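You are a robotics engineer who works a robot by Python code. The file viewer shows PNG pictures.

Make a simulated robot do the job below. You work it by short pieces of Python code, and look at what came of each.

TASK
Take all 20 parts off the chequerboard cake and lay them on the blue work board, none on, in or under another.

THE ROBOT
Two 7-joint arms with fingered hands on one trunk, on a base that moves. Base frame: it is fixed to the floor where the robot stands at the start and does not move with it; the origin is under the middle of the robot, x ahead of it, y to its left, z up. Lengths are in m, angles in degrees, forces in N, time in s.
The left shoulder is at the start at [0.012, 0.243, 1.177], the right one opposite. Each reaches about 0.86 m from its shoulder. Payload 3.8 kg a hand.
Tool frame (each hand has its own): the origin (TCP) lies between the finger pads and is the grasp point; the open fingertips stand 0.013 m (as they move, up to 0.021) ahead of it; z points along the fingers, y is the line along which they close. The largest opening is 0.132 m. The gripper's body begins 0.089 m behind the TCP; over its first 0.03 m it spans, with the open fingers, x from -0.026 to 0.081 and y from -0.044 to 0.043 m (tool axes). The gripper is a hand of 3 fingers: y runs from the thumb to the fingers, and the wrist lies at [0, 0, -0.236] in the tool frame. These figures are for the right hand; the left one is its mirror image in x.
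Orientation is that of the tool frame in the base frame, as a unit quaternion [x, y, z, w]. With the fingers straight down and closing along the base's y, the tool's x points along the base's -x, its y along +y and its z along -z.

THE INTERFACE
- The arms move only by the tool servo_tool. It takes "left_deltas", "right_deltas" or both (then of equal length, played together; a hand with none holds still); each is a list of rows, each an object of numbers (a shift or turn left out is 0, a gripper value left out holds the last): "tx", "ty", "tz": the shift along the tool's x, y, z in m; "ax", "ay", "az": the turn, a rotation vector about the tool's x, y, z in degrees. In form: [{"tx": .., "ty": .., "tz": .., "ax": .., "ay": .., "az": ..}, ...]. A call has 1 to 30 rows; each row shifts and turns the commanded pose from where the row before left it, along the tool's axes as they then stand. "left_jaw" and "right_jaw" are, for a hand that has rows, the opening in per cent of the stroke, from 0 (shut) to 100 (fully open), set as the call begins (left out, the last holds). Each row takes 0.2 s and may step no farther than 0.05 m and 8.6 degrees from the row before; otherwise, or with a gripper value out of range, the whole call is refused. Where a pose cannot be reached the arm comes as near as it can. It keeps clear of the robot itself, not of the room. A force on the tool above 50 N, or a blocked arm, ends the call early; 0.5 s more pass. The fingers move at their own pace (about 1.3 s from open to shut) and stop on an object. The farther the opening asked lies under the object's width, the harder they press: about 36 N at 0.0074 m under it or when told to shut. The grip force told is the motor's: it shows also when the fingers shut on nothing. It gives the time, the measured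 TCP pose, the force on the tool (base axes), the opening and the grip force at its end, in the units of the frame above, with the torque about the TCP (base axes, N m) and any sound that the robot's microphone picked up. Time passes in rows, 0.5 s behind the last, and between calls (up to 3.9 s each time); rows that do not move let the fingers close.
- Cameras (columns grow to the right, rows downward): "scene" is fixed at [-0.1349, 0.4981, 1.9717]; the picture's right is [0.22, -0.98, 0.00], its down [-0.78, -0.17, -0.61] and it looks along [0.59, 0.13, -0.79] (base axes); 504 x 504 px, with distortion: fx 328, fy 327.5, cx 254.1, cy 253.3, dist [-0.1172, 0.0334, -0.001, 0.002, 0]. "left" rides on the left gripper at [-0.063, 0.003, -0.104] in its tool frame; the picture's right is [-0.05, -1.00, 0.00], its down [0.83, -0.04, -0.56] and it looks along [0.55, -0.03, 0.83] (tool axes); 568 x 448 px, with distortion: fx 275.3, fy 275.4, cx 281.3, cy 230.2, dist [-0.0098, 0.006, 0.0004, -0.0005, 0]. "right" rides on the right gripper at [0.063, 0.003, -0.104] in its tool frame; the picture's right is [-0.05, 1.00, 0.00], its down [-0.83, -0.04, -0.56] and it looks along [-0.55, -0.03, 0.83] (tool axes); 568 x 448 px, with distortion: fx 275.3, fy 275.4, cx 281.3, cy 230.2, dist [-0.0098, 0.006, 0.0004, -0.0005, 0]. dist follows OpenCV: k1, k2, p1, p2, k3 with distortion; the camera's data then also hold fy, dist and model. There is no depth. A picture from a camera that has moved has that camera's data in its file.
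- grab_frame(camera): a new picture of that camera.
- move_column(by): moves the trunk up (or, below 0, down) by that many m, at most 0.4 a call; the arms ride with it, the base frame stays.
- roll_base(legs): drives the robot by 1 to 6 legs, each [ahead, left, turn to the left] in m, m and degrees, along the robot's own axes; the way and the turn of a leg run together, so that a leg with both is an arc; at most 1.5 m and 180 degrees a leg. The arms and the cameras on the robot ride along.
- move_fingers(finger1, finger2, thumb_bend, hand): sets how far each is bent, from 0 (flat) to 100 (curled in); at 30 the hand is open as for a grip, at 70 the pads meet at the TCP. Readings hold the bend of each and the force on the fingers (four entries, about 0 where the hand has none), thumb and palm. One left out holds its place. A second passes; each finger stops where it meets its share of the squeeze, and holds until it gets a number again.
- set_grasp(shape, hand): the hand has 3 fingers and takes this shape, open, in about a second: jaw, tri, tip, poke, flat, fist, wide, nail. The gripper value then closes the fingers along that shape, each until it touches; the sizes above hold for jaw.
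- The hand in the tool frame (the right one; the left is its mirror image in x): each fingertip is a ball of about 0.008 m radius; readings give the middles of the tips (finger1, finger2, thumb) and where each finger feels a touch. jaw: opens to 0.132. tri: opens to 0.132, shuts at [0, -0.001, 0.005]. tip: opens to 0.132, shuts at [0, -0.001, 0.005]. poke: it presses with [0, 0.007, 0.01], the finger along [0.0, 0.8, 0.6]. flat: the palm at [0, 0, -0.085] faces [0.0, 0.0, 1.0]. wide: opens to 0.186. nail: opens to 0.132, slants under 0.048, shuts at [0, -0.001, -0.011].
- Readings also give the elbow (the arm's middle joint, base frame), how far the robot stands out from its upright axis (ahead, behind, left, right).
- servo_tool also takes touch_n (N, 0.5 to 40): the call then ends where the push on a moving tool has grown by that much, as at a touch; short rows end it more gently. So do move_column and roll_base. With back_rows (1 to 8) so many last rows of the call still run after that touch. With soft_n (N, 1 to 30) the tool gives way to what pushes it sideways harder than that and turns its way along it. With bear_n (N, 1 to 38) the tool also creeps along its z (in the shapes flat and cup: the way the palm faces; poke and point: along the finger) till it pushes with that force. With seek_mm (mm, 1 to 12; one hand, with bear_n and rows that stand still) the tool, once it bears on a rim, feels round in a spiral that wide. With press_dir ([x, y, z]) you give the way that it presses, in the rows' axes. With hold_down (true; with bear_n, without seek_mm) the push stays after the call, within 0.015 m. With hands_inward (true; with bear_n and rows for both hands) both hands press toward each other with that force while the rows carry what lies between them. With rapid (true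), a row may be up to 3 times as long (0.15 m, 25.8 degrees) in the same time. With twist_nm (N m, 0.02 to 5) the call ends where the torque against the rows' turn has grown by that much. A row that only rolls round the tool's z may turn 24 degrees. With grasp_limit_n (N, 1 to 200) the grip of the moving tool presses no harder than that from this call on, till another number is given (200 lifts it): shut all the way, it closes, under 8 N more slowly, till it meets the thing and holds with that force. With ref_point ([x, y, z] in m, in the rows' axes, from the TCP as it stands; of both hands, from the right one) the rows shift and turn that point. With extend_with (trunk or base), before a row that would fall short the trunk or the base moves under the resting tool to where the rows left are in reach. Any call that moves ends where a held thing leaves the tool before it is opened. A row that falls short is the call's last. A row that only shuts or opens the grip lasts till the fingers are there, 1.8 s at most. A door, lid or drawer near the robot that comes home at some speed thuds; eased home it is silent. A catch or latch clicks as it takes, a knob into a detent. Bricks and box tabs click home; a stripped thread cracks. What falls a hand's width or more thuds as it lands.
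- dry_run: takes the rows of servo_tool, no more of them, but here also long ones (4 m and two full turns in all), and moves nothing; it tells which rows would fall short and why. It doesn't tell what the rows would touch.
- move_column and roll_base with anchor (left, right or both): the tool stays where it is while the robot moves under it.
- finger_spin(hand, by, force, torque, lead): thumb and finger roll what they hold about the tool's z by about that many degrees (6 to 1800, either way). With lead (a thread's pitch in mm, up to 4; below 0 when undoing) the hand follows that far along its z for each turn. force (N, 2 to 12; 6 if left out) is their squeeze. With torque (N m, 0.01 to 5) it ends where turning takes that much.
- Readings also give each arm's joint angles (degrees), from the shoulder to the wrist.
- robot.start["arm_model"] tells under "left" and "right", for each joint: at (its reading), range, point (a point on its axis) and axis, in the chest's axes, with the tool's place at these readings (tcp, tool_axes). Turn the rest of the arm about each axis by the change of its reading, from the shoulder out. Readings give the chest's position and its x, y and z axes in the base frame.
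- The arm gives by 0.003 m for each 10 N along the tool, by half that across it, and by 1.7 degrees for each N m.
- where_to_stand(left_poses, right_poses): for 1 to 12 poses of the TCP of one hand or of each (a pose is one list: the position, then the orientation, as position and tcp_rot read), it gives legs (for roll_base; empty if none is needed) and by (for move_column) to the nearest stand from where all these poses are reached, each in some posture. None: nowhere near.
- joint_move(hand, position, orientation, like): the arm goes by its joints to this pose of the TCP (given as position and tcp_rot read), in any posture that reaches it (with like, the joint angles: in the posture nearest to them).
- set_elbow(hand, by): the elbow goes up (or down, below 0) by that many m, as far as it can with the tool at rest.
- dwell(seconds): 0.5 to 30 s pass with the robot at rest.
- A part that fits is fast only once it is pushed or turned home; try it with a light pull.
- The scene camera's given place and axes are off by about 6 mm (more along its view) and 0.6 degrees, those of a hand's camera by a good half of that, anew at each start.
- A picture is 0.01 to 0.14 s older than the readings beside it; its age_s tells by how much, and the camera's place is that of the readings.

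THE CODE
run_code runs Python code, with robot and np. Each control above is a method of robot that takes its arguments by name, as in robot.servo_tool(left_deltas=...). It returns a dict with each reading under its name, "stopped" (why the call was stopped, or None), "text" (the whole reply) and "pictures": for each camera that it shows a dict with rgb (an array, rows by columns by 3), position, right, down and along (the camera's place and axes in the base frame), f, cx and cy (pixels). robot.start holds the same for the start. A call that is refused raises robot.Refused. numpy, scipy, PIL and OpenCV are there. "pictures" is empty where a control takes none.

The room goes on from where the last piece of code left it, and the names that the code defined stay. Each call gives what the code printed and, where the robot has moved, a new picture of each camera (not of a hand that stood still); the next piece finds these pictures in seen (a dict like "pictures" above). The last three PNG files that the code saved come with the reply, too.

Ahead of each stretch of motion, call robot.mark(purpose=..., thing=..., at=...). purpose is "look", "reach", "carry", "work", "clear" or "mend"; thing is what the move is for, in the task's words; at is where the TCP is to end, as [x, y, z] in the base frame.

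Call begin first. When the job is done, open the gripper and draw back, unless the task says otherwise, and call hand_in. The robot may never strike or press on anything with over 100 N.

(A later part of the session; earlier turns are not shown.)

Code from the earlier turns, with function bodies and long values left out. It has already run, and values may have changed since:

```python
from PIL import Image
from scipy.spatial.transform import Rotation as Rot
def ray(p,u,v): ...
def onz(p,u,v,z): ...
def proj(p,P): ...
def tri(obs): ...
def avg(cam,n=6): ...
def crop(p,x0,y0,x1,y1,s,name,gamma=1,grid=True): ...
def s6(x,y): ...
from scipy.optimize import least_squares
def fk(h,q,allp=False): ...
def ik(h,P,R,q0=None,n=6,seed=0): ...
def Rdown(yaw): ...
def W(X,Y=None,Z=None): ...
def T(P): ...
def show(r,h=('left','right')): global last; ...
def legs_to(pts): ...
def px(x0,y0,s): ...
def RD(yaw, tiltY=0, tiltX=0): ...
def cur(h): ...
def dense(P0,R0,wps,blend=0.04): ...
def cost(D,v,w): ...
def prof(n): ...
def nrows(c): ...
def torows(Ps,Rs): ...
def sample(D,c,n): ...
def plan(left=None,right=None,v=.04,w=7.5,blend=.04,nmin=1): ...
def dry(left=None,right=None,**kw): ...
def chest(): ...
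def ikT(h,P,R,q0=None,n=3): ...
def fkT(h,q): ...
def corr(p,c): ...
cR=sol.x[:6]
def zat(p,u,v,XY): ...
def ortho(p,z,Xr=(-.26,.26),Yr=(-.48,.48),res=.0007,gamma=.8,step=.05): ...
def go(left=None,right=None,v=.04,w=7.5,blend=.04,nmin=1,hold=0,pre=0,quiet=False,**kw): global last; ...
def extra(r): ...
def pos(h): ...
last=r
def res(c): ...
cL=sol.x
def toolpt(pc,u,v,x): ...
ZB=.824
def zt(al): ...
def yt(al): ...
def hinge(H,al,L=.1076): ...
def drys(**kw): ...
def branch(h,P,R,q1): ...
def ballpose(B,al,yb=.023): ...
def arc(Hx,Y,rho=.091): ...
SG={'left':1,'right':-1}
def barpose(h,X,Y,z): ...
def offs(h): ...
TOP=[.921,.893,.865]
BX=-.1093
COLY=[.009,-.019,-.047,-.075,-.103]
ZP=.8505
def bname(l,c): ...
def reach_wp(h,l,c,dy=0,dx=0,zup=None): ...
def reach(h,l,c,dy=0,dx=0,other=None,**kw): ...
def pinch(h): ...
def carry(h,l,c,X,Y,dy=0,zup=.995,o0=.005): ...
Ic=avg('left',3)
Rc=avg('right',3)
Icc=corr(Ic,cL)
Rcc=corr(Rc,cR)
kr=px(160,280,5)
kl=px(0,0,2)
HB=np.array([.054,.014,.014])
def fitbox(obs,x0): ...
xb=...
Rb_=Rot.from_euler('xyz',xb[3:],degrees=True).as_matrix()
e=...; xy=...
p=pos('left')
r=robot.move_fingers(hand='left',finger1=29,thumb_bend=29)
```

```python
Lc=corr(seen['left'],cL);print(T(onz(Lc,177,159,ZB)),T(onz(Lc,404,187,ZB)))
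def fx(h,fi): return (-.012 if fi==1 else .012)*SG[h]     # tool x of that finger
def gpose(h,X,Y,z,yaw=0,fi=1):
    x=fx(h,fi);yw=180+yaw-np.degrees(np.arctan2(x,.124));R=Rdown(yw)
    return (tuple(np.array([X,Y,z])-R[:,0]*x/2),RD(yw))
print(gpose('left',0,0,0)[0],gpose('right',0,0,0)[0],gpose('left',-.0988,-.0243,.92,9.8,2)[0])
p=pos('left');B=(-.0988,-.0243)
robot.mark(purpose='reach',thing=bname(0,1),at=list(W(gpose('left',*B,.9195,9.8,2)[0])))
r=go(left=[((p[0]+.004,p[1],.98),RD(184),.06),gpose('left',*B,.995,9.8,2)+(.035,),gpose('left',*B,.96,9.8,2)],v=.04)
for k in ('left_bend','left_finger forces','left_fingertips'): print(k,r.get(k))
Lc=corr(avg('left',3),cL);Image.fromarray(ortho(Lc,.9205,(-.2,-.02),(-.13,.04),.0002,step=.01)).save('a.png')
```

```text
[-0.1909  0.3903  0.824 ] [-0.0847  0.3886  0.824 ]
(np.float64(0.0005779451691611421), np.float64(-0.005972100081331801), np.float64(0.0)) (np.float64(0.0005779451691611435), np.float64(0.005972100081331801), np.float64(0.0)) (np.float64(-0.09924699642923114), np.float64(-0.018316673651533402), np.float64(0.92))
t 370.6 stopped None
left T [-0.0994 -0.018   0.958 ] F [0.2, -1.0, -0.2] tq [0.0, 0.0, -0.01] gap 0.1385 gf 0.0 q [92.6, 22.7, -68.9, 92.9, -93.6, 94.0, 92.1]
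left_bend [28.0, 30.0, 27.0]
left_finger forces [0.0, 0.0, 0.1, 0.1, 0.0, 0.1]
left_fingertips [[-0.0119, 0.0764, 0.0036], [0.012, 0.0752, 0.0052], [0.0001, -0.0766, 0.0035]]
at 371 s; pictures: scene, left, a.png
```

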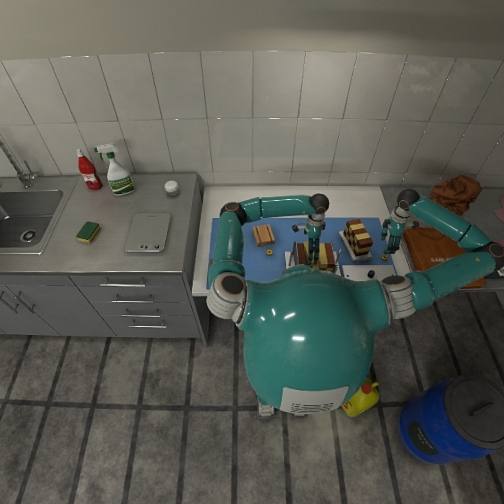

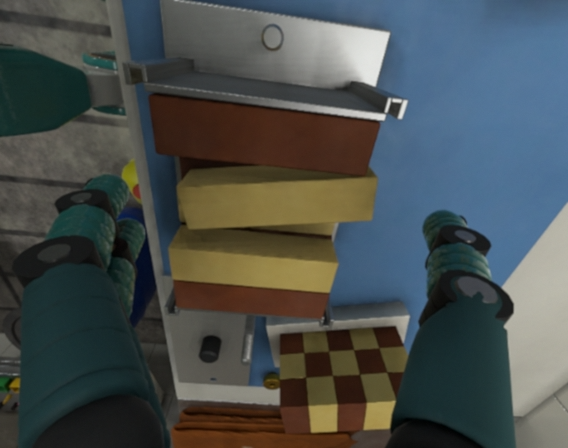

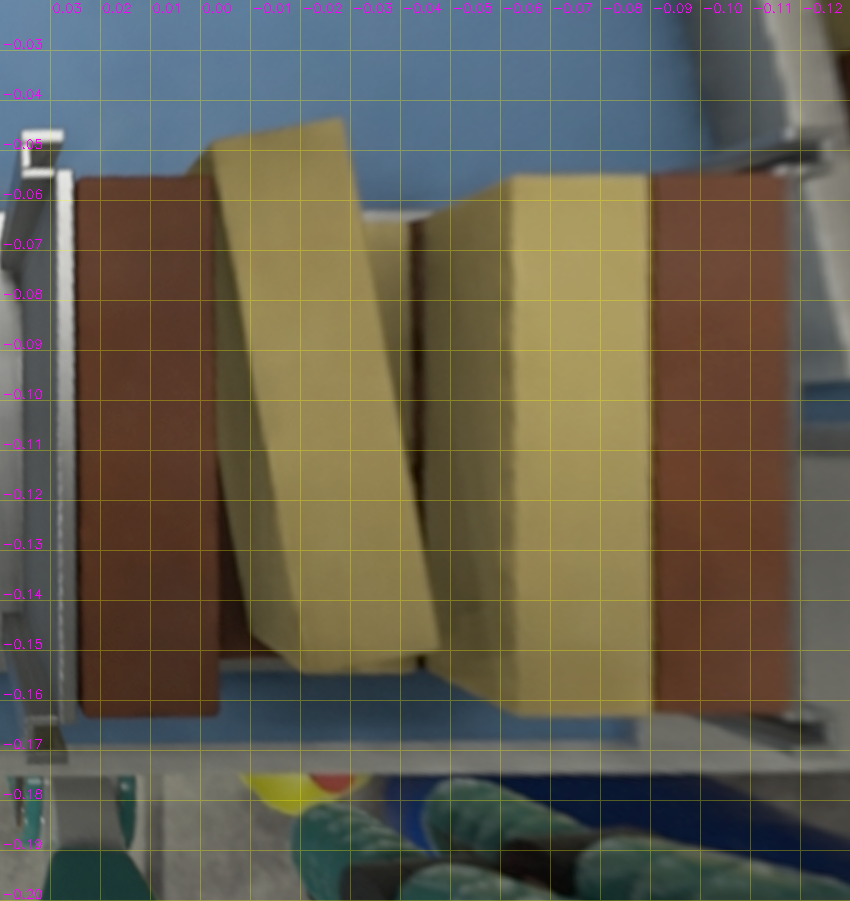

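```python
AX=-.147;AY=[.3755]+[.340-.0353*i for i in range(8)]
def offs(h,fi=1):
    f=np.array(last[h+'_fingertips']);return (f[fi-1,1]+f[2,1])/2
def pinch(h,fi=1):
    r=robot.move_fingers(hand=h,thumb_bend=50,**{'finger%d'%fi:50});show(r,[h]);extra(r);print(r[h+'_finger forces'],r[h+'_fingertips'],r[h+'_bend'])
    assert .102<r[h+'_finger_gap']<.113 and r[h+'_finger forces'][fi-1]>2 and not r['stopped']
def carry(h,name,X,Y,fi=1,zup=.995,o0=.005,dy=0,mid=None):
    p=pos(h);R0_=cur(h)[1]
    robot.mark(purpose='carry',thing=name,at=list(W(gpose(h,X,Y+dy,ZP,0,fi)[0])))
    r=go(**{h:[((p[0],p[1],zup),R0_,.035)]+(mid or [])+[gpose(h,X+o0,Y+dy,zup-.01,0,fi)+(.06,),gpose(h,X+o0,Y+dy,ZP+.045,0,fi)+(.01,),gpose(h,X+o0,Y+dy,ZP+.01,0,fi)]},v=.033)
    print(r[h+'_finger forces'],r[h+'_fingertips'])
    assert not r['stopped'] and r[h+'_finger forces'][fi-1]>2 and r[h+'_finger_gap']>.1
    r=go(**{h:[gpose(h,X+offs(h,fi),Y+dy,ZP-.007,0,fi)]},v=.004,touch_n=2)
    assert r['stopped'] and abs(pos(h)[2]-ZP)<.005
def release(h,name,fi=1):
    robot.mark(purpose='clear',thing=name,at=list(W(pos(h))))
    r=robot.move_fingers(hand=h,thumb_bend=29,**{'finger%d'%fi:29});show(r,[h]);extra(r);print(r[h+'_finger forces'],r[h+'_fingertips'],r[h+'_bend'])
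    assert r[h+'_finger_gap']>.12 and max(r[h+'_finger forces'])<1
B=(-.099,-.025)
r=go(left=[gpose('left',*B,.9195,10,2)],v=.016);assert abs(r['left_force'][2])<4
pinch('left',2);carry('left',bname(0,1),AX,AY[1],2);release('left',bname(0,1),2)
```

```text
t 371.6 stopped None
left T [-0.098  -0.0186  0.9197] F [0.4, 0.0, -0.5] tq [-0.02, 0.02, -0.01] gap 0.1385 gf 0.1 q [89.5, 21.5, -71.7, 92.3, -97.0, 91.0, 92.3]
t 372.9 stopped None
left T [-0.0981 -0.0187  0.92  ] F [-0.1, -0.3, 0.1] tq [0.03, 0.01, 0.03] gap 0.1306 gf 1.2 q [89.6, 21.6, -71.7, 92.3, -97.0, 91.0, 92.3]
[0.1, 1.1, 0.0, 0.0, 1.2, 0.0] [[-0.0119, 0.0764, 0.0036], [0.0125, 0.0564, 0.0085], [0.0, -0.0689, 0.0041]] [28.0, 41.0, 33.0]
Traceback (most recent call last):
  File "code56", line 22, in <module>
    pinch('left',2);carry('left',bname(0,1),AX,AY[1],2);release('left',bname(0,1),2)
    ~~~~~^^^^^^^^^^
  File "code56", line 7, in pinch
    assert .102<r[h+'_finger_gap']<.113 and r[h+'_finger forces'][fi-1]>2 and not r['stopped']
           ^^^^^^^^^^^^^^^^^^^^^^^^^^^^^^^^^^^^^^^^^^^^^^^^^^^^^^^^^^^^^^^^^^^^^^^^^^^^^^^^^^^
AssertionError
at 373 s; pictures: scene, left
```

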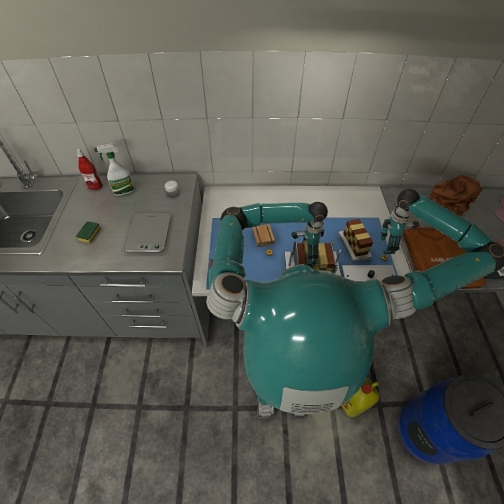

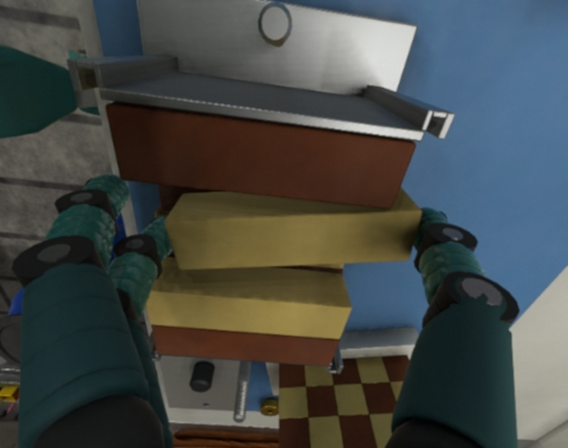

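```python
r=robot.dwell(seconds=0.8);show(r,['left'])
for k in ('left_bend','left_finger forces','left_fingertips','left_touch'): print(k,r.get(k))
```

```text
t 373.7 stopped None
left T [-0.0981 -0.0187  0.92  ] F [1.0, 0.2, 0.3] tq [0.02, 0.02, -0.01] gap 0.1251 gf 5.8 q [89.5, 21.6, -71.7, 92.3, -97.0, 91.0, 92.3]
left_bend [28.0, 39.0, 34.0]
left_finger forces [0.0, 5.1, 0.0, 0.0, 5.1, 0.0]
left_fingertips [[-0.0119, 0.0764, 0.0036], [0.0116, 0.0586, 0.007], [-0.0002, -0.0641, 0.0067]]
left_touch [None, [0.0107, 0.0531, 0.0062], [0.0014, -0.0569, -0.0008]]
at 374 s; pictures: scene, left
```

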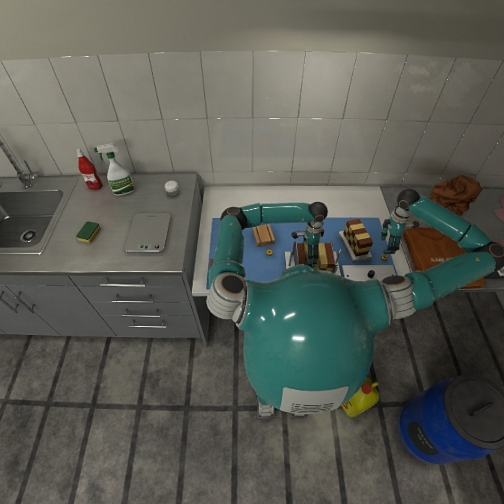

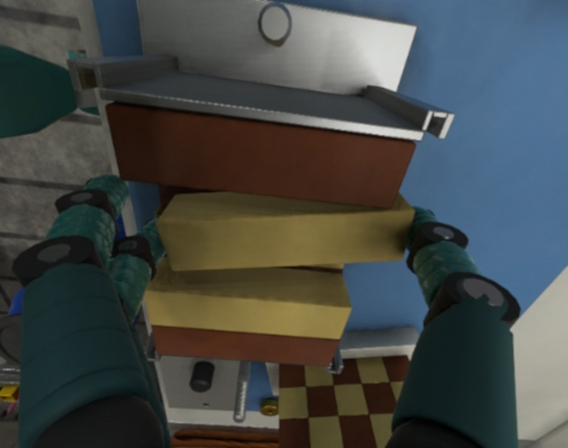

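```python
def span(h,fi):
    f=np.array(last[h+'_fingertips']);return f[fi-1,1]-f[2,1]-.016
def held(h,fi): return .101<span(h,fi)<.113 and last[h+'_finger forces'][fi-1]>2.5 and last[h+'_finger forces'][4]>2.5
def fshow(h): print('   ff',last[h+'_finger forces'],last[h+'_fingertips'],last[h+'_bend'])
def pinch(h,fi=1):
    r=robot.move_fingers(hand=h,thumb_bend=62,**{'finger%d'%fi:62});show(r,[h]);extra(r);fshow(h)
    if not held(h,fi) and not r['stopped']:
        r=robot.dwell(seconds=.7);show(r,[h]);fshow(h)
    assert held(h,fi) and not r['stopped']
def carry(h,name,X,Y,fi=1,zup=.995,dy=0,mid=None):
    p=pos(h);R0_=cur(h)[1];o0=offs(h,fi)+.002
    robot.mark(purpose='carry',thing=name,at=list(W(gpose(h,X,Y+dy,ZP,0,fi)[0])))
    r=go(**{h:[((p[0],p[1],zup),R0_,.035)]+(mid or [])+[gpose(h,X+o0,Y+dy,zup-.01,0,fi)+(.06,),gpose(h,X+o0,Y+dy,ZP+.045,0,fi)+(.01,),gpose(h,X+o0,Y+dy,ZP+.01,0,fi)]},v=.033)
    fshow(h)
    assert not r['stopped'] and held(h,fi)
    r=go(**{h:[gpose(h,X+offs(h,fi),Y+dy,ZP-.007,0,fi)]},v=.004,touch_n=2)
    assert r['stopped'] and abs(pos(h)[2]-ZP)<.005
def release(h,name,fi=1):
    robot.mark(purpose='clear',thing=name,at=list(W(pos(h))))
    r=robot.move_fingers(hand=h,thumb_bend=29,**{'finger%d'%fi:29});show(r,[h]);extra(r);fshow(h)
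    if not(span(h,fi)>.12 and max(last[h+'_finger forces'])<1):
        r=robot.dwell(seconds=.7);show(r,[h]);fshow(h)
    assert span(h,fi)>.12 and max(last[h+'_finger forces'])<1
carry('left',bname(0,1),AX,AY[1],2);release('left',bname(0,1),2)
```

```text
t 377.8 stopped None
left T [-0.149  0.345  0.858] F [-0.3, -0.8, -0.5] tq [0.01, 0.01, -0.01] gap 0.1248 gf 5.0 q [55.6, 81.2, -62.5, 125.8, -101.5, 76.4, 53.3]
   ff [0.0, 5.0, 0.1, 0.0, 5.0, 0.0] [[-0.0119, 0.0764, 0.0036], [0.0116, 0.0586, 0.007], [-0.0002, -0.0641, 0.0067]] [28.0, 39.0, 34.0]
t 379.3 stopped stopped in row 5 (left hand): the force on the tool changed by as much as was asked; the commanded pose now lies on the row's line, as far along as the tool got
left T [-0.1506  0.3464  0.8496] F [-0.2, 0.7, 0.2] tq [-0.03, 0.02, -0.03] gap 0.1247 gf 5.1 q [54.6, 80.9, -62.9, 125.4, -102.7, 75.6, 53.1]
t 380.6 stopped None
left T [-0.1514  0.3463  0.8489] F [-0.5, -0.5, -0.5] tq [0.0, 0.01, 0.0] gap 0.1331 gf 0.0 q [54.6, 81.0, -62.9, 125.6, -102.7, 75.6, 53.2]
   ff [0.1, 0.0, 0.1, 0.0, 0.0, 0.0] [[-0.0119, 0.0764, 0.0036], [0.0115, 0.0695, 0.0062], [-0.0002, -0.0724, 0.0063]] [28.0, 32.0, 31.0]
at 381 s; pictures: scene, left
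```

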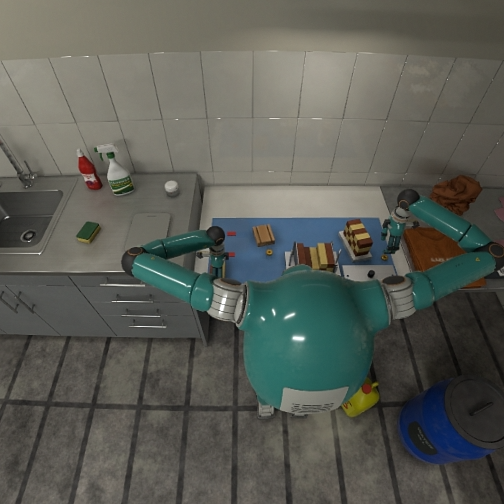

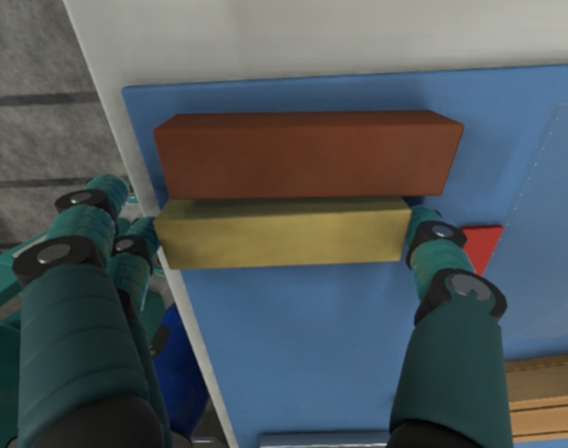

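```python
def reach(h,name,X,Y,top,yaw=0,fi=1,zup=.99,mid=None,other=None,**kw):
    p=pos(h)
    wp=[((p[0],p[1],zup-.01),cur(h)[1],.06)]+(mid or [])+[gpose(h,X,Y,zup,yaw,fi)+(.035,),gpose(h,X,Y,top+.025,yaw,fi)+(.01,),gpose(h,X,Y,top-.0015,yaw,fi)]
    robot.mark(purpose='reach',thing=name,at=list(W(wp[-1][0])))
    o={h:wp};o.update(other or {})
    r=go(v=.036,**o,**kw);fshow(h)
    assert not r['stopped'] and np.linalg.norm(r[h+'_force'])<4 and max(r[h+'_finger forces'])<1 and span(h,fi)>.126
    return corr(r['pictures'][h],cL if h=='left' else cR)
def cycle(h,l,c,X,Y,Yp=None,dy=0,fi=1,Xp=None,**kw):
    global G
    nm=bname(l,c);Yp=COLY[c] if Yp is None else Yp
    G=reach(h,nm,BX if Xp is None else Xp,Yp+dy,TOP[l],0,fi,**kw)
    pinch(h,fi);carry(h,nm,X,Y,fi,dy=dy);release(h,nm,fi)
    Image.fromarray(G['rgb']).save('g.png')
cycle('left',0,0,AX,AY[2],Yp=.0105,dy=-.002)
```

```text
t 384.4 stopped None
left T [-0.1076  0.0019  0.9216] F [0.0, -1.4, 0.6] tq [-0.01, 0.03, 0.01] gap 0.1379 gf 0.1 q [86.8, 25.0, -70.4, 98.1, -98.4, 92.0, 95.0]
   ff [0.1, 0.0, 0.1, 0.0, 0.0, 0.1] [[-0.0119, 0.0764, 0.0036], [0.0118, 0.0766, 0.0038], [-0.0001, -0.0767, 0.0027]] [28.0, 28.0, 30.0]
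Traceback (most recent call last):
  File "code59", line 16, in <module>
    cycle('left',0,0,AX,AY[2],Yp=.0105,dy=-.002)
    ~~~~~^^^^^^^^^^^^^^^^^^^^^^^^^^^^^^^^^^^^^^^
  File "code59", line 13, in cycle
    G=reach(h,nm,BX if Xp is None else Xp,Yp+dy,TOP[l],0,fi,**kw)
  File "code59", line 9, in reach
    return corr(r['pictures'][h],cL if h=='left' else cR)
                ~~~~~~~~~~~~~^^^
KeyError: 'left'
at 384 s; pictures: scene, left
```

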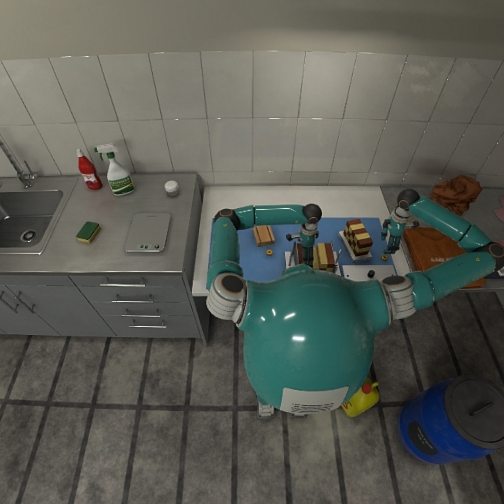

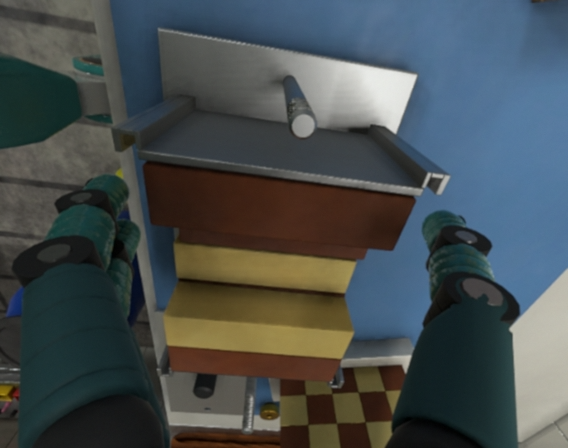

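```python
def reach(h,name,X,Y,top,yaw=0,fi=1,zup=.99,mid=None,other=None,**kw):
    p=pos(h)
    wp=[((p[0],p[1],zup-.01),cur(h)[1],.06)]+(mid or [])+[gpose(h,X,Y,zup,yaw,fi)+(.035,),gpose(h,X,Y,top+.025,yaw,fi)+(.01,),gpose(h,X,Y,top-.0015,yaw,fi)]
    robot.mark(purpose='reach',thing=name,at=list(W(wp[-1][0])))
    o={h:wp};o.update(other or {})
    r=go(v=.036,**o,**kw);fshow(h)
    assert not r['stopped'] and np.linalg.norm(r[h+'_force'])<4 and max(r[h+'_finger forces'])<1 and span(h,fi)>.126
    return corr(avg(h,1),cL if h=='left' else cR)
nm=bname(0,0);pinch('left',1);carry('left',nm,AX,AY[2],1,dy=-.002);release('left',nm,1)
```

```text
t 385.7 stopped None
left T [-0.1084  0.0043  0.9222] F [0.9, -0.1, 2.8] tq [0.03, -0.13, -0.01] gap 0.1084 gf 10.2 q [86.9, 25.1, -70.3, 98.3, -98.5, 92.1, 95.1]
   ff [9.5, 0.0, 0.0, 0.0, 10.3, 0.0] [[-0.012, 0.0657, 0.0063], [0.0118, 0.0766, 0.0038], [0.0004, -0.0572, 0.0115]] [34.0, 28.0, 31.0]
t 389.5 stopped None
left T [-0.1379  0.2962  0.8628] F [-0.1, 0.1, -0.9] tq [-0.03, -0.01, -0.02] gap 0.1081 gf 10.5 q [60.0, 72.1, -63.4, 124.5, -102.3, 82.1, 71.0]
   ff [10.5, 0.1, 0.1, 0.0, 10.4, 0.1] [[-0.0125, 0.068, 0.0071], [0.0118, 0.0766, 0.0038], [0.0, -0.0547, 0.0109]] [34.0, 28.0, 31.0]
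t 391.0 stopped stopped in row 5 (left hand): the force on the tool changed by as much as was asked; the commanded pose now lies on the row's line, as far along as the tool got
left T [-0.1393  0.2947  0.8522] F [0.0, 0.2, 0.0] tq [-0.01, -0.01, 0.02] gap 0.1081 gf 10.7 q [58.7, 71.7, -64.0, 124.6, -104.5, 81.1, 71.4]
t 392.1 stopped None
left T [-0.14    0.2964  0.8534] F [0.0, -0.1, -0.4] tq [0.02, -0.02, 0.0] gap 0.1184 gf 0.1 q [58.7, 71.8, -63.9, 124.5, -104.3, 81.1, 71.3]
   ff [0.0, 0.1, 0.0, 0.0, 0.2, 0.0] [[-0.0116, 0.0737, 0.006], [0.0118, 0.0766, 0.0038], [0.0004, -0.0593, 0.0111]] [29.0, 28.0, 30.0]
t 392.9 stopped None
left T [-0.14    0.2962  0.8535] F [0.2, 0.2, -0.4] tq [-0.01, 0.02, 0.01] gap 0.1185 gf 0.2 q [58.7, 71.8, -64.0, 124.5, -104.3, 81.1, 71.3]
   ff [0.1, 0.0, 0.1, 0.1, 0.3, 0.0] [[-0.0123, 0.0734, 0.0063], [0.0118, 0.0766, 0.0038], [0.0004, -0.0593, 0.0111]] [29.0, 28.0, 30.0]
Traceback (most recent call last):
  File "code60", line 10, in <module>
    nm=bname(0,0);pinch('left',1);carry('left',nm,AX,AY[2],1,dy=-.002);release('left',nm,1)
                                                                       ~~~~~~~^^^^^^^^^^^^^
  File "code58", line 24, in release
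    assert span(h,fi)>.12 and max(last[h+'_finger forces'])<1
           ^^^^^^^^^^^^^^^^^^^^^^^^^^^^^^^^^^^^^^^^^^^^^^^^^^
AssertionError
at 393 s; pictures: scene, left
```

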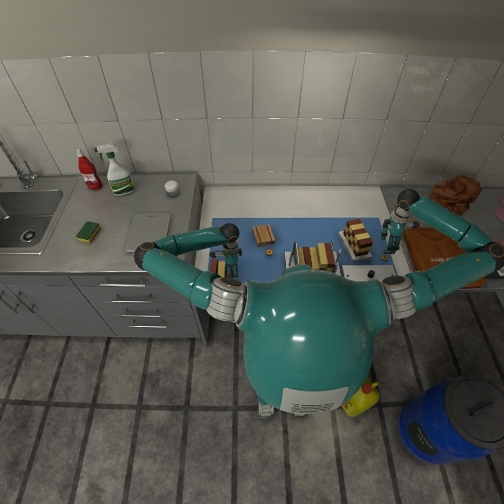

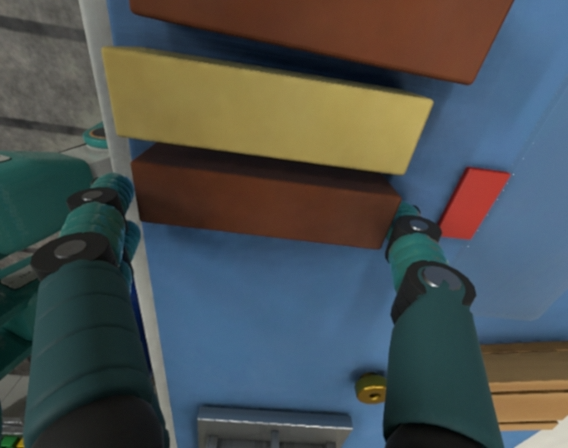

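```python
print([l for l in last['text'].split('\n') if l.startswith('left_')])
r=robot.set_grasp(shape='tip',hand='left');show(r,['left']);extra(r);fshow('left');print(r.get('left_touch'),r['left_shape'])
```

```text
['left_position: [0.6005, 0.7488, 0.8535]', 'left_tcp_rot: [0.812, -0.583, -0.002, -0.002]', 'left_force: [0.2, 0.2, -0.4]', 'left_mean force: [0.19, -0.18, -0.23]', 'left_torque: [-0.01, 0.02, 0.01]', 'left_finger_gap: 0.1185', 'left_gripper_force: 0.2', 'left_shape: fingers', 'left_bend: [29.0, 28.0, 30.0]', 'left_finger forces: [0.1, 0.0, 0.1, 0.1, 0.3, 0.0]', 'left_fingertips: [[-0.0123, 0.0734, 0.0063], [0.0118, 0.0766, 0.0038], [0.0004, -0.0593, 0.0111]]', 'left_joint angles: [58.7, 71.8, -64.0, 124.5, -104.3, 81.1, 71.3]', 'left_elbow: [0.3992, 0.9621, 1.1412]']
t 393.8 stopped None
left T [-0.1401  0.2964  0.8534] F [0.8, 0.3, 0.0] tq [-0.02, -0.03, 0.04] gap 0.1314 gf 0.0 q [58.7, 71.8, -64.0, 124.5, -104.3, 81.1, 71.3]
   ff [0.0, 0.0, 0.0, 0.0, 0.0, 0.1] [[-0.0123, 0.0734, 0.0063], [0.0123, 0.0743, 0.0052], [0.0002, -0.0741, 0.0037]] [29.0, 30.0, 30.0]
None tip
at 394 s; pictures: scene, left
```

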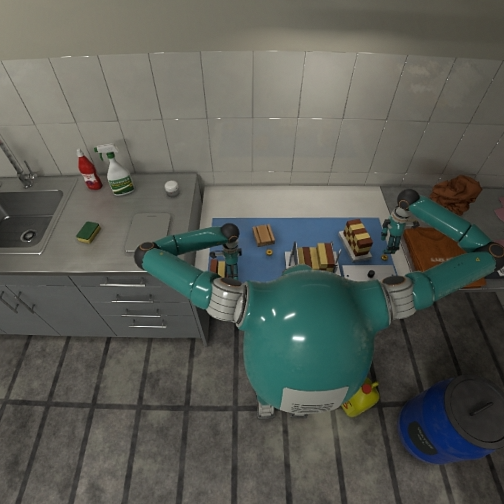

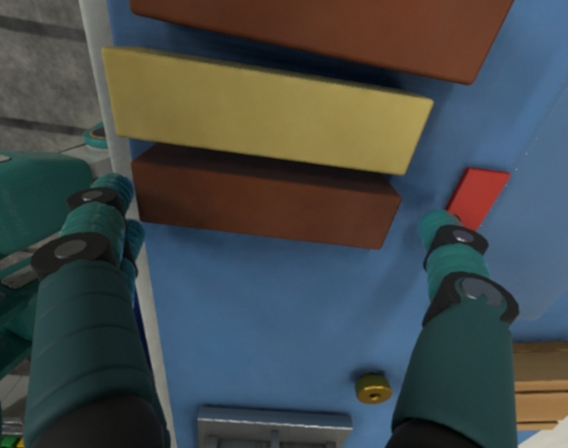

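```python
Lc=corr(avg('left',2),cL);Image.fromarray(ortho(Lc,ZB+.028,(-.23,-.04),(.2,.41),.00025,step=.01)).save('a.png')
def release(h,name,fi=1):
    robot.mark(purpose='clear',thing=name,at=list(W(pos(h))))
    r=robot.set_grasp(shape='tip',hand=h);show(r,[h]);extra(r);fshow(h)
    f=np.array(r[h+'_fingertips'])
    assert np.abs(f[:,1]).min()>.07 and max(last[h+'_finger forces'])<1
def reach(h,name,X,Y,top,yaw=0,fi=1,zup=.99,mid=None,other=None,rise=True,**kw):
    p=pos(h)
    wp=([((p[0],p[1],zup-.01),cur(h)[1],.06)] if rise else [])+(mid or [])+[gpose(h,X,Y,zup,yaw,fi)+(.035,),gpose(h,X,Y,top+.025,yaw,fi)+(.01,),gpose(h,X,Y,top-.0015,yaw,fi)]
    robot.mark(purpose='reach',thing=name,at=list(W(wp[-1][0])))
    o={h:wp};o.update(other or {})
    r=go(v=.036,**o,**kw);fshow(h)
    assert not r['stopped'] and np.linalg.norm(r[h+'_force'])<4 and max(r[h+'_finger forces'])<1 and span(h,fi)>.126
    return corr(avg(h,1),cL if h=='left' else cR)
CXP=.057;CYP=[.062-.036*i for i in range(6)]
print(drys(right=[gpose('right',BX,COLY[3],.99),gpose('right',BX,COLY[3],.92),gpose('right',BX,COLY[3],.985),gpose('right',CXP+.007,CYP[0],.975),gpose('right',CXP+.007,CYP[0],.845)],v=.045))
```

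```text
(17, 'every row is in reach')
at 394 s; pictures: scene, a.png
```

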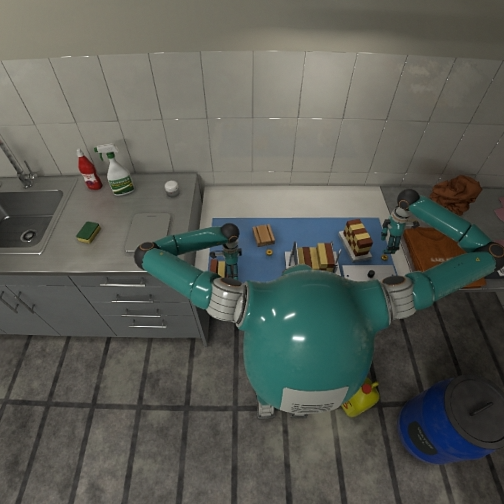

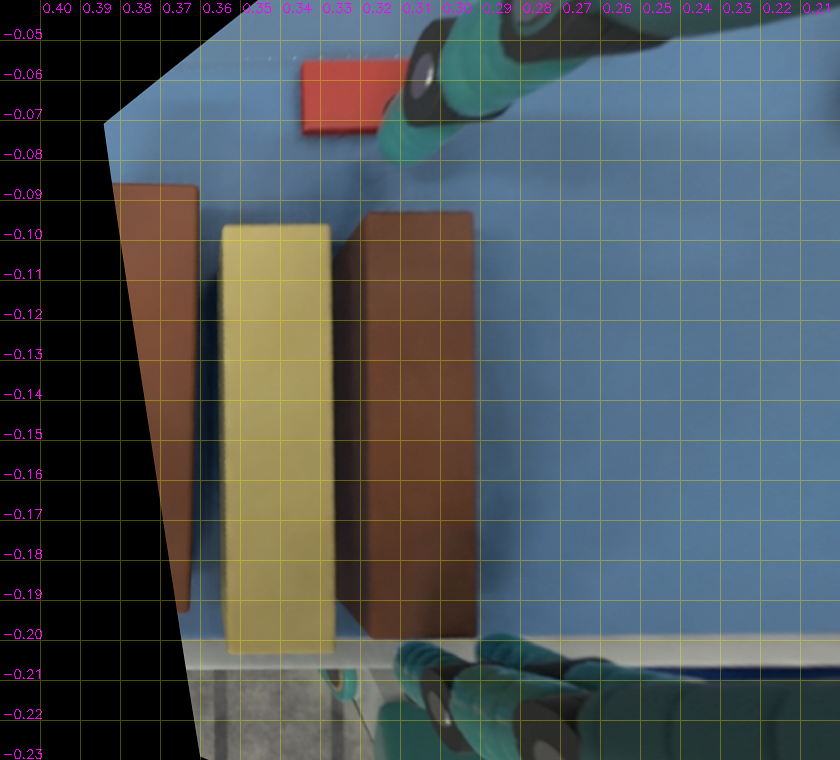

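```python
p=pos('left')
G=reach('right',bname(0,3),BX,COLY[3]-.0005,TOP[0],rise=False,other={'left':[((p[0],p[1],.97),cur('left')[1],.04),((-.135,.26,.99),RD(185.5))]},right_jaw=100,grasp_limit_n=15)
Image.fromarray(ortho(G,.9205,(-.2,-.02),(-.14,.04),.0002,step=.01)).save('a.png')
```

```text
t 394.5 stopped stopped in row 2 (left hand): the held thing left the tool; the commanded pose is now the measured one
left T [-0.1402  0.2963  0.8536] F [0.2, -1.0, -0.8] tq [0.01, -0.01, 0.0] gap 0.132 gf 0.0 q [58.7, 71.8, -63.9, 124.5, -104.3, 81.1, 71.3]
right T [-0.1397 -0.3019  1.0209] F [0.2, -0.4, 0.1] tq [0.03, 0.03, 0.01] gap 0.1034 gf 0.1 q [60.6, 94.0, -42.3, 122.5, 101.9, -91.6, -133.6]
   ff [0.0, 0.0, 0.0, 0.0, 0.0, 0.0] [[0.0118, 0.0628, 0.0058], [-0.0114, 0.0631, 0.0051], [-0.0005, -0.0644, 0.0055]] [37.0, 36.0, 39.0]
Traceback (most recent call last):
  File "code63", line 3, in <module>
    G=reach('right',bname(0,3),BX,COLY[3]-.0005,TOP[0],rise=False,other={'left':[((p[0],p[1],.97),cur('left')[1],.04),((-.135,.26,.99),RD(185.5))]},right_jaw=100,grasp_limit_n=15)
  File "code62", line 14, in reach
    assert not r['stopped'] and np.linalg.norm(r[h+'_force'])<4 and max(r[h+'_finger forces'])<1 and span(h,fi)>.126
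           ^^^^^^^^^^^^^^^^^^^^^^^^^^^^^^^^^^^^^^^^^^^^^^^^^^^^^^^^^^^^^^^^^^^^^^^^^^^^^^^^^^^^^^^^^^^^^^^^^^^^^^^^^
AssertionError
at 395 s; pictures: scene, right
```

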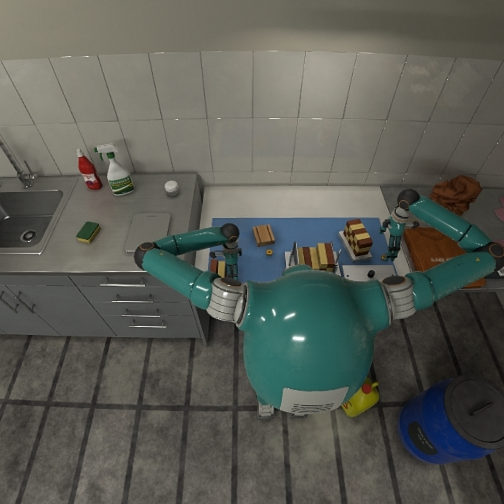

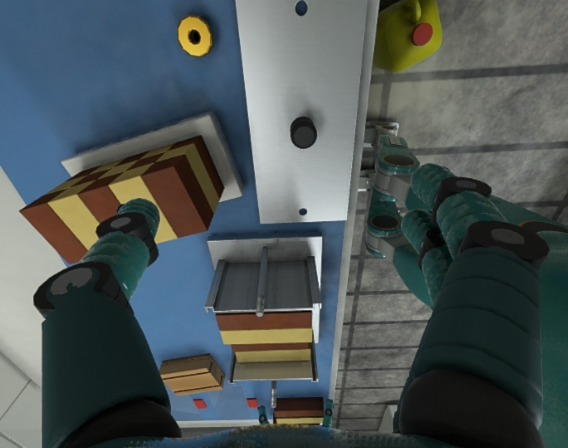

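```python
p=pos('left')
G=reach('right',bname(0,3),BX,COLY[3]-.0005,TOP[0],rise=False,other={'left':[((p[0],p[1],.97),cur('left')[1],.04),((-.135,.26,.99),RD(185.5))]},right_jaw=100,left_jaw=100,grasp_limit_n=15)
fshow('left')
Image.fromarray(ortho(G,.9205,(-.2,-.02),(-.14,.04),.0002,step=.01)).save('a.png')
```

```text
t 397.4 stopped None
left T [-0.1357  0.2612  0.9873] F [-0.5, -1.1, -0.7] tq [0.03, -0.02, -0.01] gap 0.132 gf 0.1 q [73.7, 71.6, -54.6, 126.7, -85.6, 94.4, 76.9]
right T [-0.1099 -0.0681  0.9194] F [0.6, 0.1, 0.6] tq [0.0, 0.02, -0.03] gap 0.1317 gf 0.1 q [72.9, 48.7, -60.9, 116.3, 80.7, -96.0, -94.6]
   ff [0.0, 0.1, 0.0, 0.0, 0.0, 0.0] [[0.0115, 0.074, 0.0047], [-0.0118, 0.0747, 0.0052], [0.0004, -0.0759, 0.0036]] [30.0, 30.0, 28.0]
   ff [0.0, 0.0, 0.1, 0.1, 0.0, 0.0] [[-0.0123, 0.0734, 0.0063], [0.0123, 0.0743, 0.0052], [0.0002, -0.0741, 0.0037]] [29.0, 30.0, 30.0]
at 397 s; pictures: scene, right, left, a.png
```

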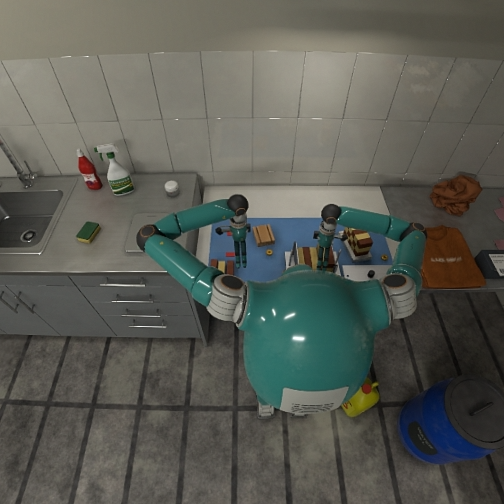

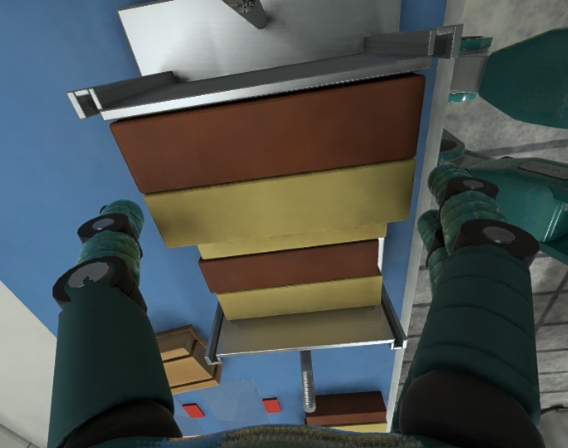

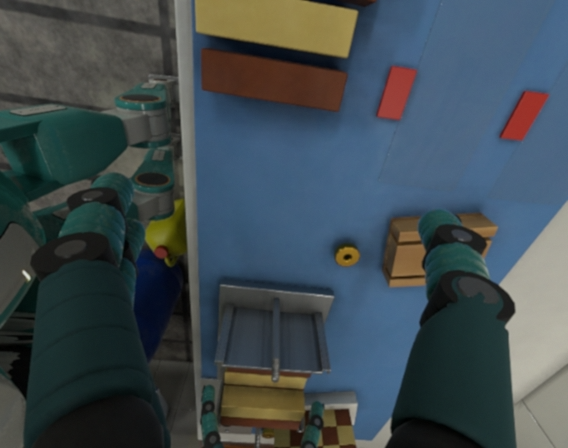

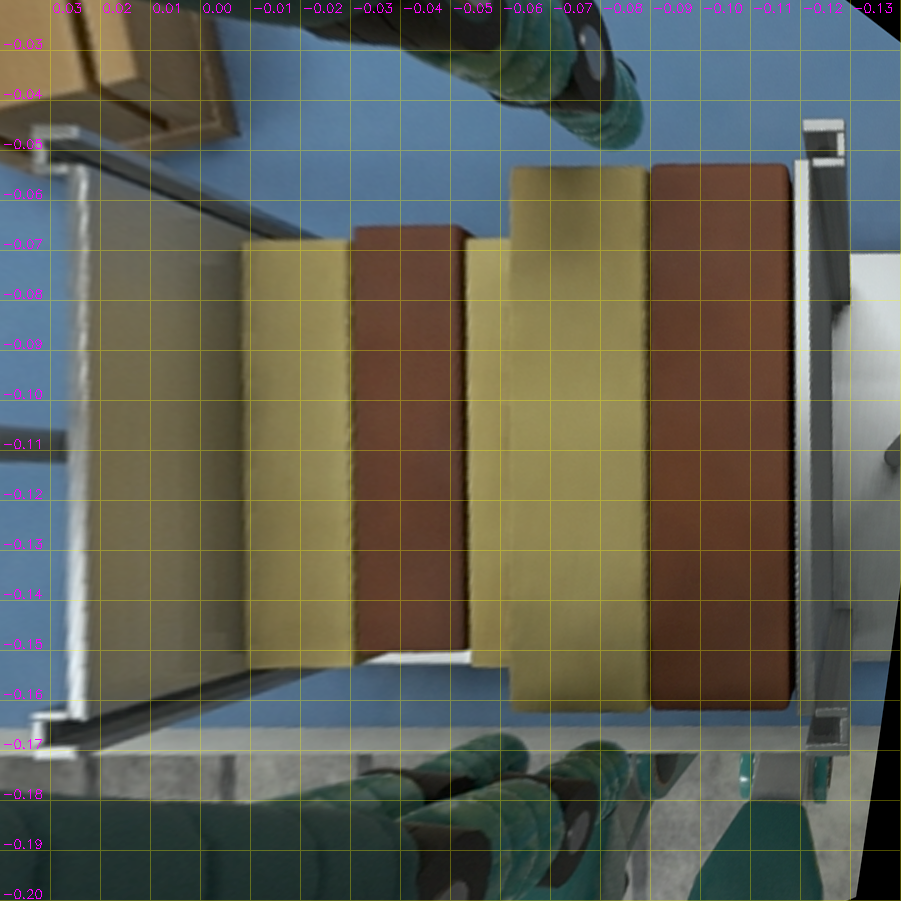

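```python
def isopen(h): return np.abs(np.array(last[h+'_fingertips'])[:,1]).min()>.069 and max(last[h+'_finger forces'])<1
nm=bname(0,3);pinch('right',1);carry('right',nm,CXP,CYP[0],1,zup=.985)
robot.mark(purpose='clear',thing=nm,at=list(W(pos('right'))))
r=robot.servo_tool(right_deltas=[{'tx':0.}],right_jaw=97);show(r,['right']);extra(r);fshow('right');print(r['right_shape'],isopen('right'))
```

```text
t 398.7 stopped None
right T [-0.11   -0.0686  0.92  ] F [0.1, -0.6, 1.4] tq [0.03, -0.12, 0.01] gap 0.1084 gf 10.2 q [72.9, 48.8, -60.8, 116.4, 80.6, -96.0, -94.6]
   ff [10.0, 0.0, 0.0, 0.1, 10.6, 0.0] [[0.0123, 0.0646, 0.0082], [-0.0118, 0.0747, 0.0052], [0.0003, -0.0576, 0.0102]] [35.0, 30.0, 31.0]
t 402.0 stopped None
right T [0.0648 0.066  0.859 ] F [0.3, 0.6, -0.1] tq [-0.02, -0.02, 0.01] gap 0.1084 gf 10.8 q [85.5, 11.1, -65.5, 44.0, 75.2, -86.0, -125.9]
   ff [10.8, 0.1, 0.0, 0.1, 10.8, 0.0] [[0.0119, 0.0673, 0.0073], [-0.0118, 0.0747, 0.0052], [0.0, -0.0556, 0.0113]] [34.0, 30.0, 31.0]
t 403.5 stopped stopped in row 5 (right hand): the force on the tool changed by as much as was asked; the commanded pose now lies on the row's line, as far along as the tool got
right T [0.0641 0.0671 0.8518] F [-0.6, 0.7, 0.7] tq [0.02, -0.04, -0.01] gap 0.1084 gf 10.7 q [84.8, 10.9, -65.8, 44.5, 74.6, -85.4, -125.4]
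t 404.4 stopped None
right T [0.0642 0.067  0.8516] F [-0.1, 0.1, -0.2] tq [0.03, 0.03, 0.0] gap 0.1256 gf 0.0 q [84.9, 10.7, -65.9, 44.2, 74.5, -85.5, -125.8]
   ff [0.0, 0.0, 0.0, 0.0, 0.0, 0.0] [[0.0116, 0.0711, 0.005], [-0.0122, 0.0705, 0.0051], [-0.0007, -0.0739, 0.0047]] [31.0, 32.0, 32.0]
tip True
at 404 s; pictures: scene, right
```

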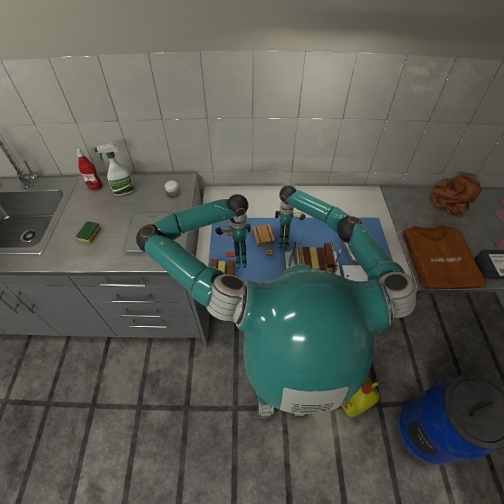

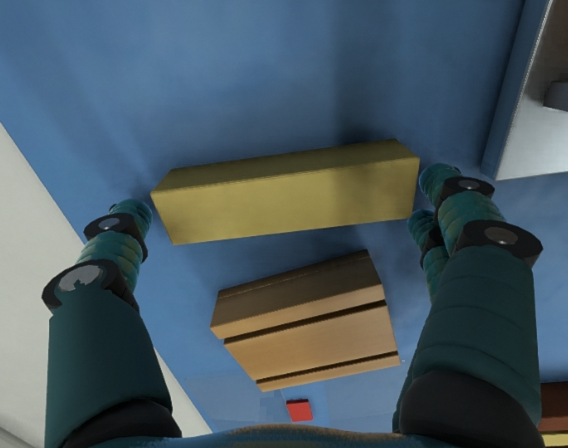

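```python
def release(h,name,fi=1):
    robot.mark(purpose='clear',thing=name,at=list(W(pos(h))))
    r=robot.servo_tool(**{h+'_deltas':[{'tx':0.}],h+'_jaw':97});show(r,[h]);extra(r);fshow(h)
    assert isopen(h) and not r['stopped']
def cycle(h,l,c,X,Y,Yp=None,dy=0,fi=1,Xp=None,zup=.99,zc=.995,**kw):
    global G
    nm=bname(l,c);Yp=COLY[c] if Yp is None else Yp
    G=reach(h,nm,BX if Xp is None else Xp,Yp+dy,TOP[l],0,fi,zup=zup,**{h+'_jaw':100},**kw)
    Image.fromarray(G['rgb']).save('g.png')
    pinch(h,fi);carry(h,nm,X,Y,fi,dy=dy,zup=zc);release(h,nm,fi)
cycle('right',0,4,CXP,CYP[1],Yp=-.1038,dy=.002,Xp=-.1085,zup=.985,zc=.985)
```

```text
t 407.4 stopped None
right T [-0.1091 -0.0956  0.9208] F [-0.6, 0.5, -0.5] tq [-0.02, 0.06, 0.02] gap 0.131 gf 0.1 q [71.6, 53.4, -59.9, 118.0, 81.9, -95.0, -97.4]
   ff [0.1, 0.0, 0.0, 0.0, 0.1, 0.0] [[0.0117, 0.0737, 0.0048], [-0.0113, 0.0738, 0.0056], [0.0003, -0.075, 0.0043]] [30.0, 30.0, 31.0]
t 408.7 stopped None
right T [-0.1085 -0.0953  0.9233] F [0.9, 0.8, 2.0] tq [0.02, -0.16, 0.0] gap 0.108 gf 10.7 q [71.6, 53.5, -59.9, 118.2, 81.6, -94.9, -97.2]
   ff [10.1, 0.0, 0.1, 0.1, 10.9, 0.1] [[0.0122, 0.0661, 0.0073], [-0.0113, 0.0738, 0.0056], [0.0001, -0.0555, 0.0117]] [34.0, 30.0, 32.0]
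t 411.8 stopped None
right T [0.0662 0.0346 0.8584] F [-0.2, -0.9, -0.4] tq [-0.02, 0.0, -0.02] gap 0.1079 gf 11.1 q [83.6, 17.0, -66.5, 51.3, 75.7, -86.1, -125.2]
   ff [10.7, 0.1, 0.0, 0.0, 10.8, 0.0] [[0.0116, 0.0693, 0.0065], [-0.0113, 0.0738, 0.0056], [-0.0004, -0.0539, 0.011]] [33.0, 30.0, 32.0]
t 413.0 stopped stopped in row 4 (right hand): the force on the tool changed by as much as was asked; the commanded pose now lies on the row's line, as far along as the tool got
right T [0.0647 0.0349 0.8534] F [-0.2, -0.6, 0.6] tq [0.01, 0.01, 0.02] gap 0.1079 gf 10.8 q [83.2, 16.9, -66.7, 51.5, 75.3, -85.8, -124.9]
t 413.6 stopped None
right T [0.0647 0.0348 0.8533] F [-0.3, -0.6, 0.7] tq [-0.01, 0.0, 0.0] gap 0.1249 gf 0.0 q [83.2, 16.8, -66.6, 51.3, 75.4, -85.8, -125.0]
   ff [0.0, 0.0, 0.1, 0.0, 0.0, 0.1] [[0.0115, 0.0665, 0.0073], [-0.0119, 0.0666, 0.0069], [-0.0001, -0.0646, 0.0064]] [34.0, 34.0, 33.0]
Traceback (most recent call last):
  File "code66", line 12, in <module>
    cycle('right',0,4,CXP,CYP[1],Yp=-.1038,dy=.002,Xp=-.1085,zup=.985,zc=.985)
    ~~~~~^^^^^^^^^^^^^^^^^^^^^^^^^^^^^^^^^^^^^^^^^^^^^^^^^^^^^^^^^^^^^^^^^^^^^
  File "code66", line 11, in cycle
    pinch(h,fi);carry(h,nm,X,Y,fi,dy=dy,zup=zc);release(h,nm,fi)
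                                                ~~~~~~~^^^^^^^^^
  File "code66", line 5, in release
    assert isopen(h) and not r['stopped']
           ^^^^^^^^^^^^^^^^^^^^^^^^^^^^^^
AssertionError
at 414 s; pictures: scene, right, g.png
```

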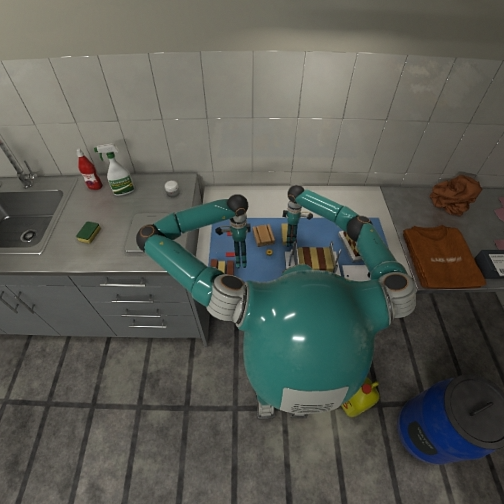

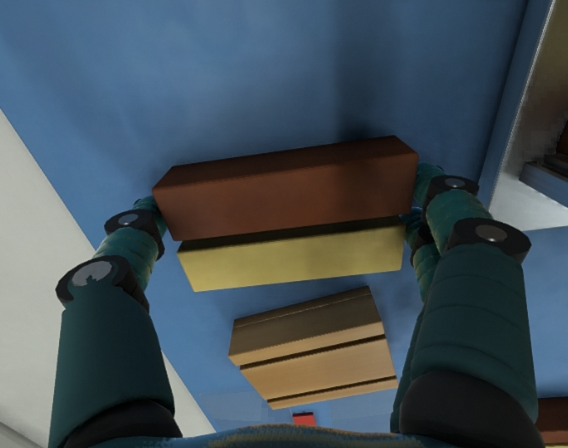

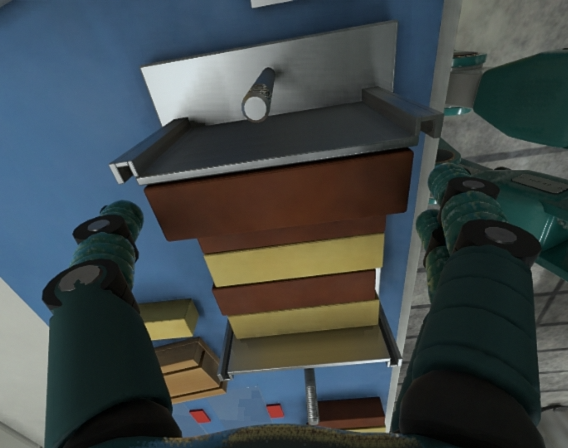

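```python
r=robot.dwell(seconds=.5);show(r,['right']);fshow('right');print(isopen('right'))
def release(h,name,fi=1):
    robot.mark(purpose='clear',thing=name,at=list(W(pos(h))))
    r=robot.servo_tool(**{h+'_deltas':[{'tx':0.}]*3,h+'_jaw':97});show(r,[h]);extra(r);fshow(h)
    if not isopen(h) and not r['stopped']:
        r=robot.dwell(seconds=.5);show(r,[h]);fshow(h)
    assert isopen(h) and not r['stopped']
Image.fromarray(ortho(G,TOP[1],(-.2,-.02),(-.14,.04),.0002,step=.01)).save('a.png')
```

```text
t 414.1 stopped None
right T [0.0648 0.0349 0.8533] F [0.5, -0.4, 1.3] tq [0.03, 0.01, -0.06] gap 0.1273 gf 0.0 q [83.2, 16.8, -66.6, 51.3, 75.4, -85.8, -125.0]
   ff [0.1, 0.1, 0.1, 0.1, 0.0, 0.0] [[0.0113, 0.072, 0.0052], [-0.012, 0.0711, 0.006], [-0.0004, -0.074, 0.0044]] [31.0, 32.0, 32.0]
True
at 414 s; pictures: scene, a.png
```

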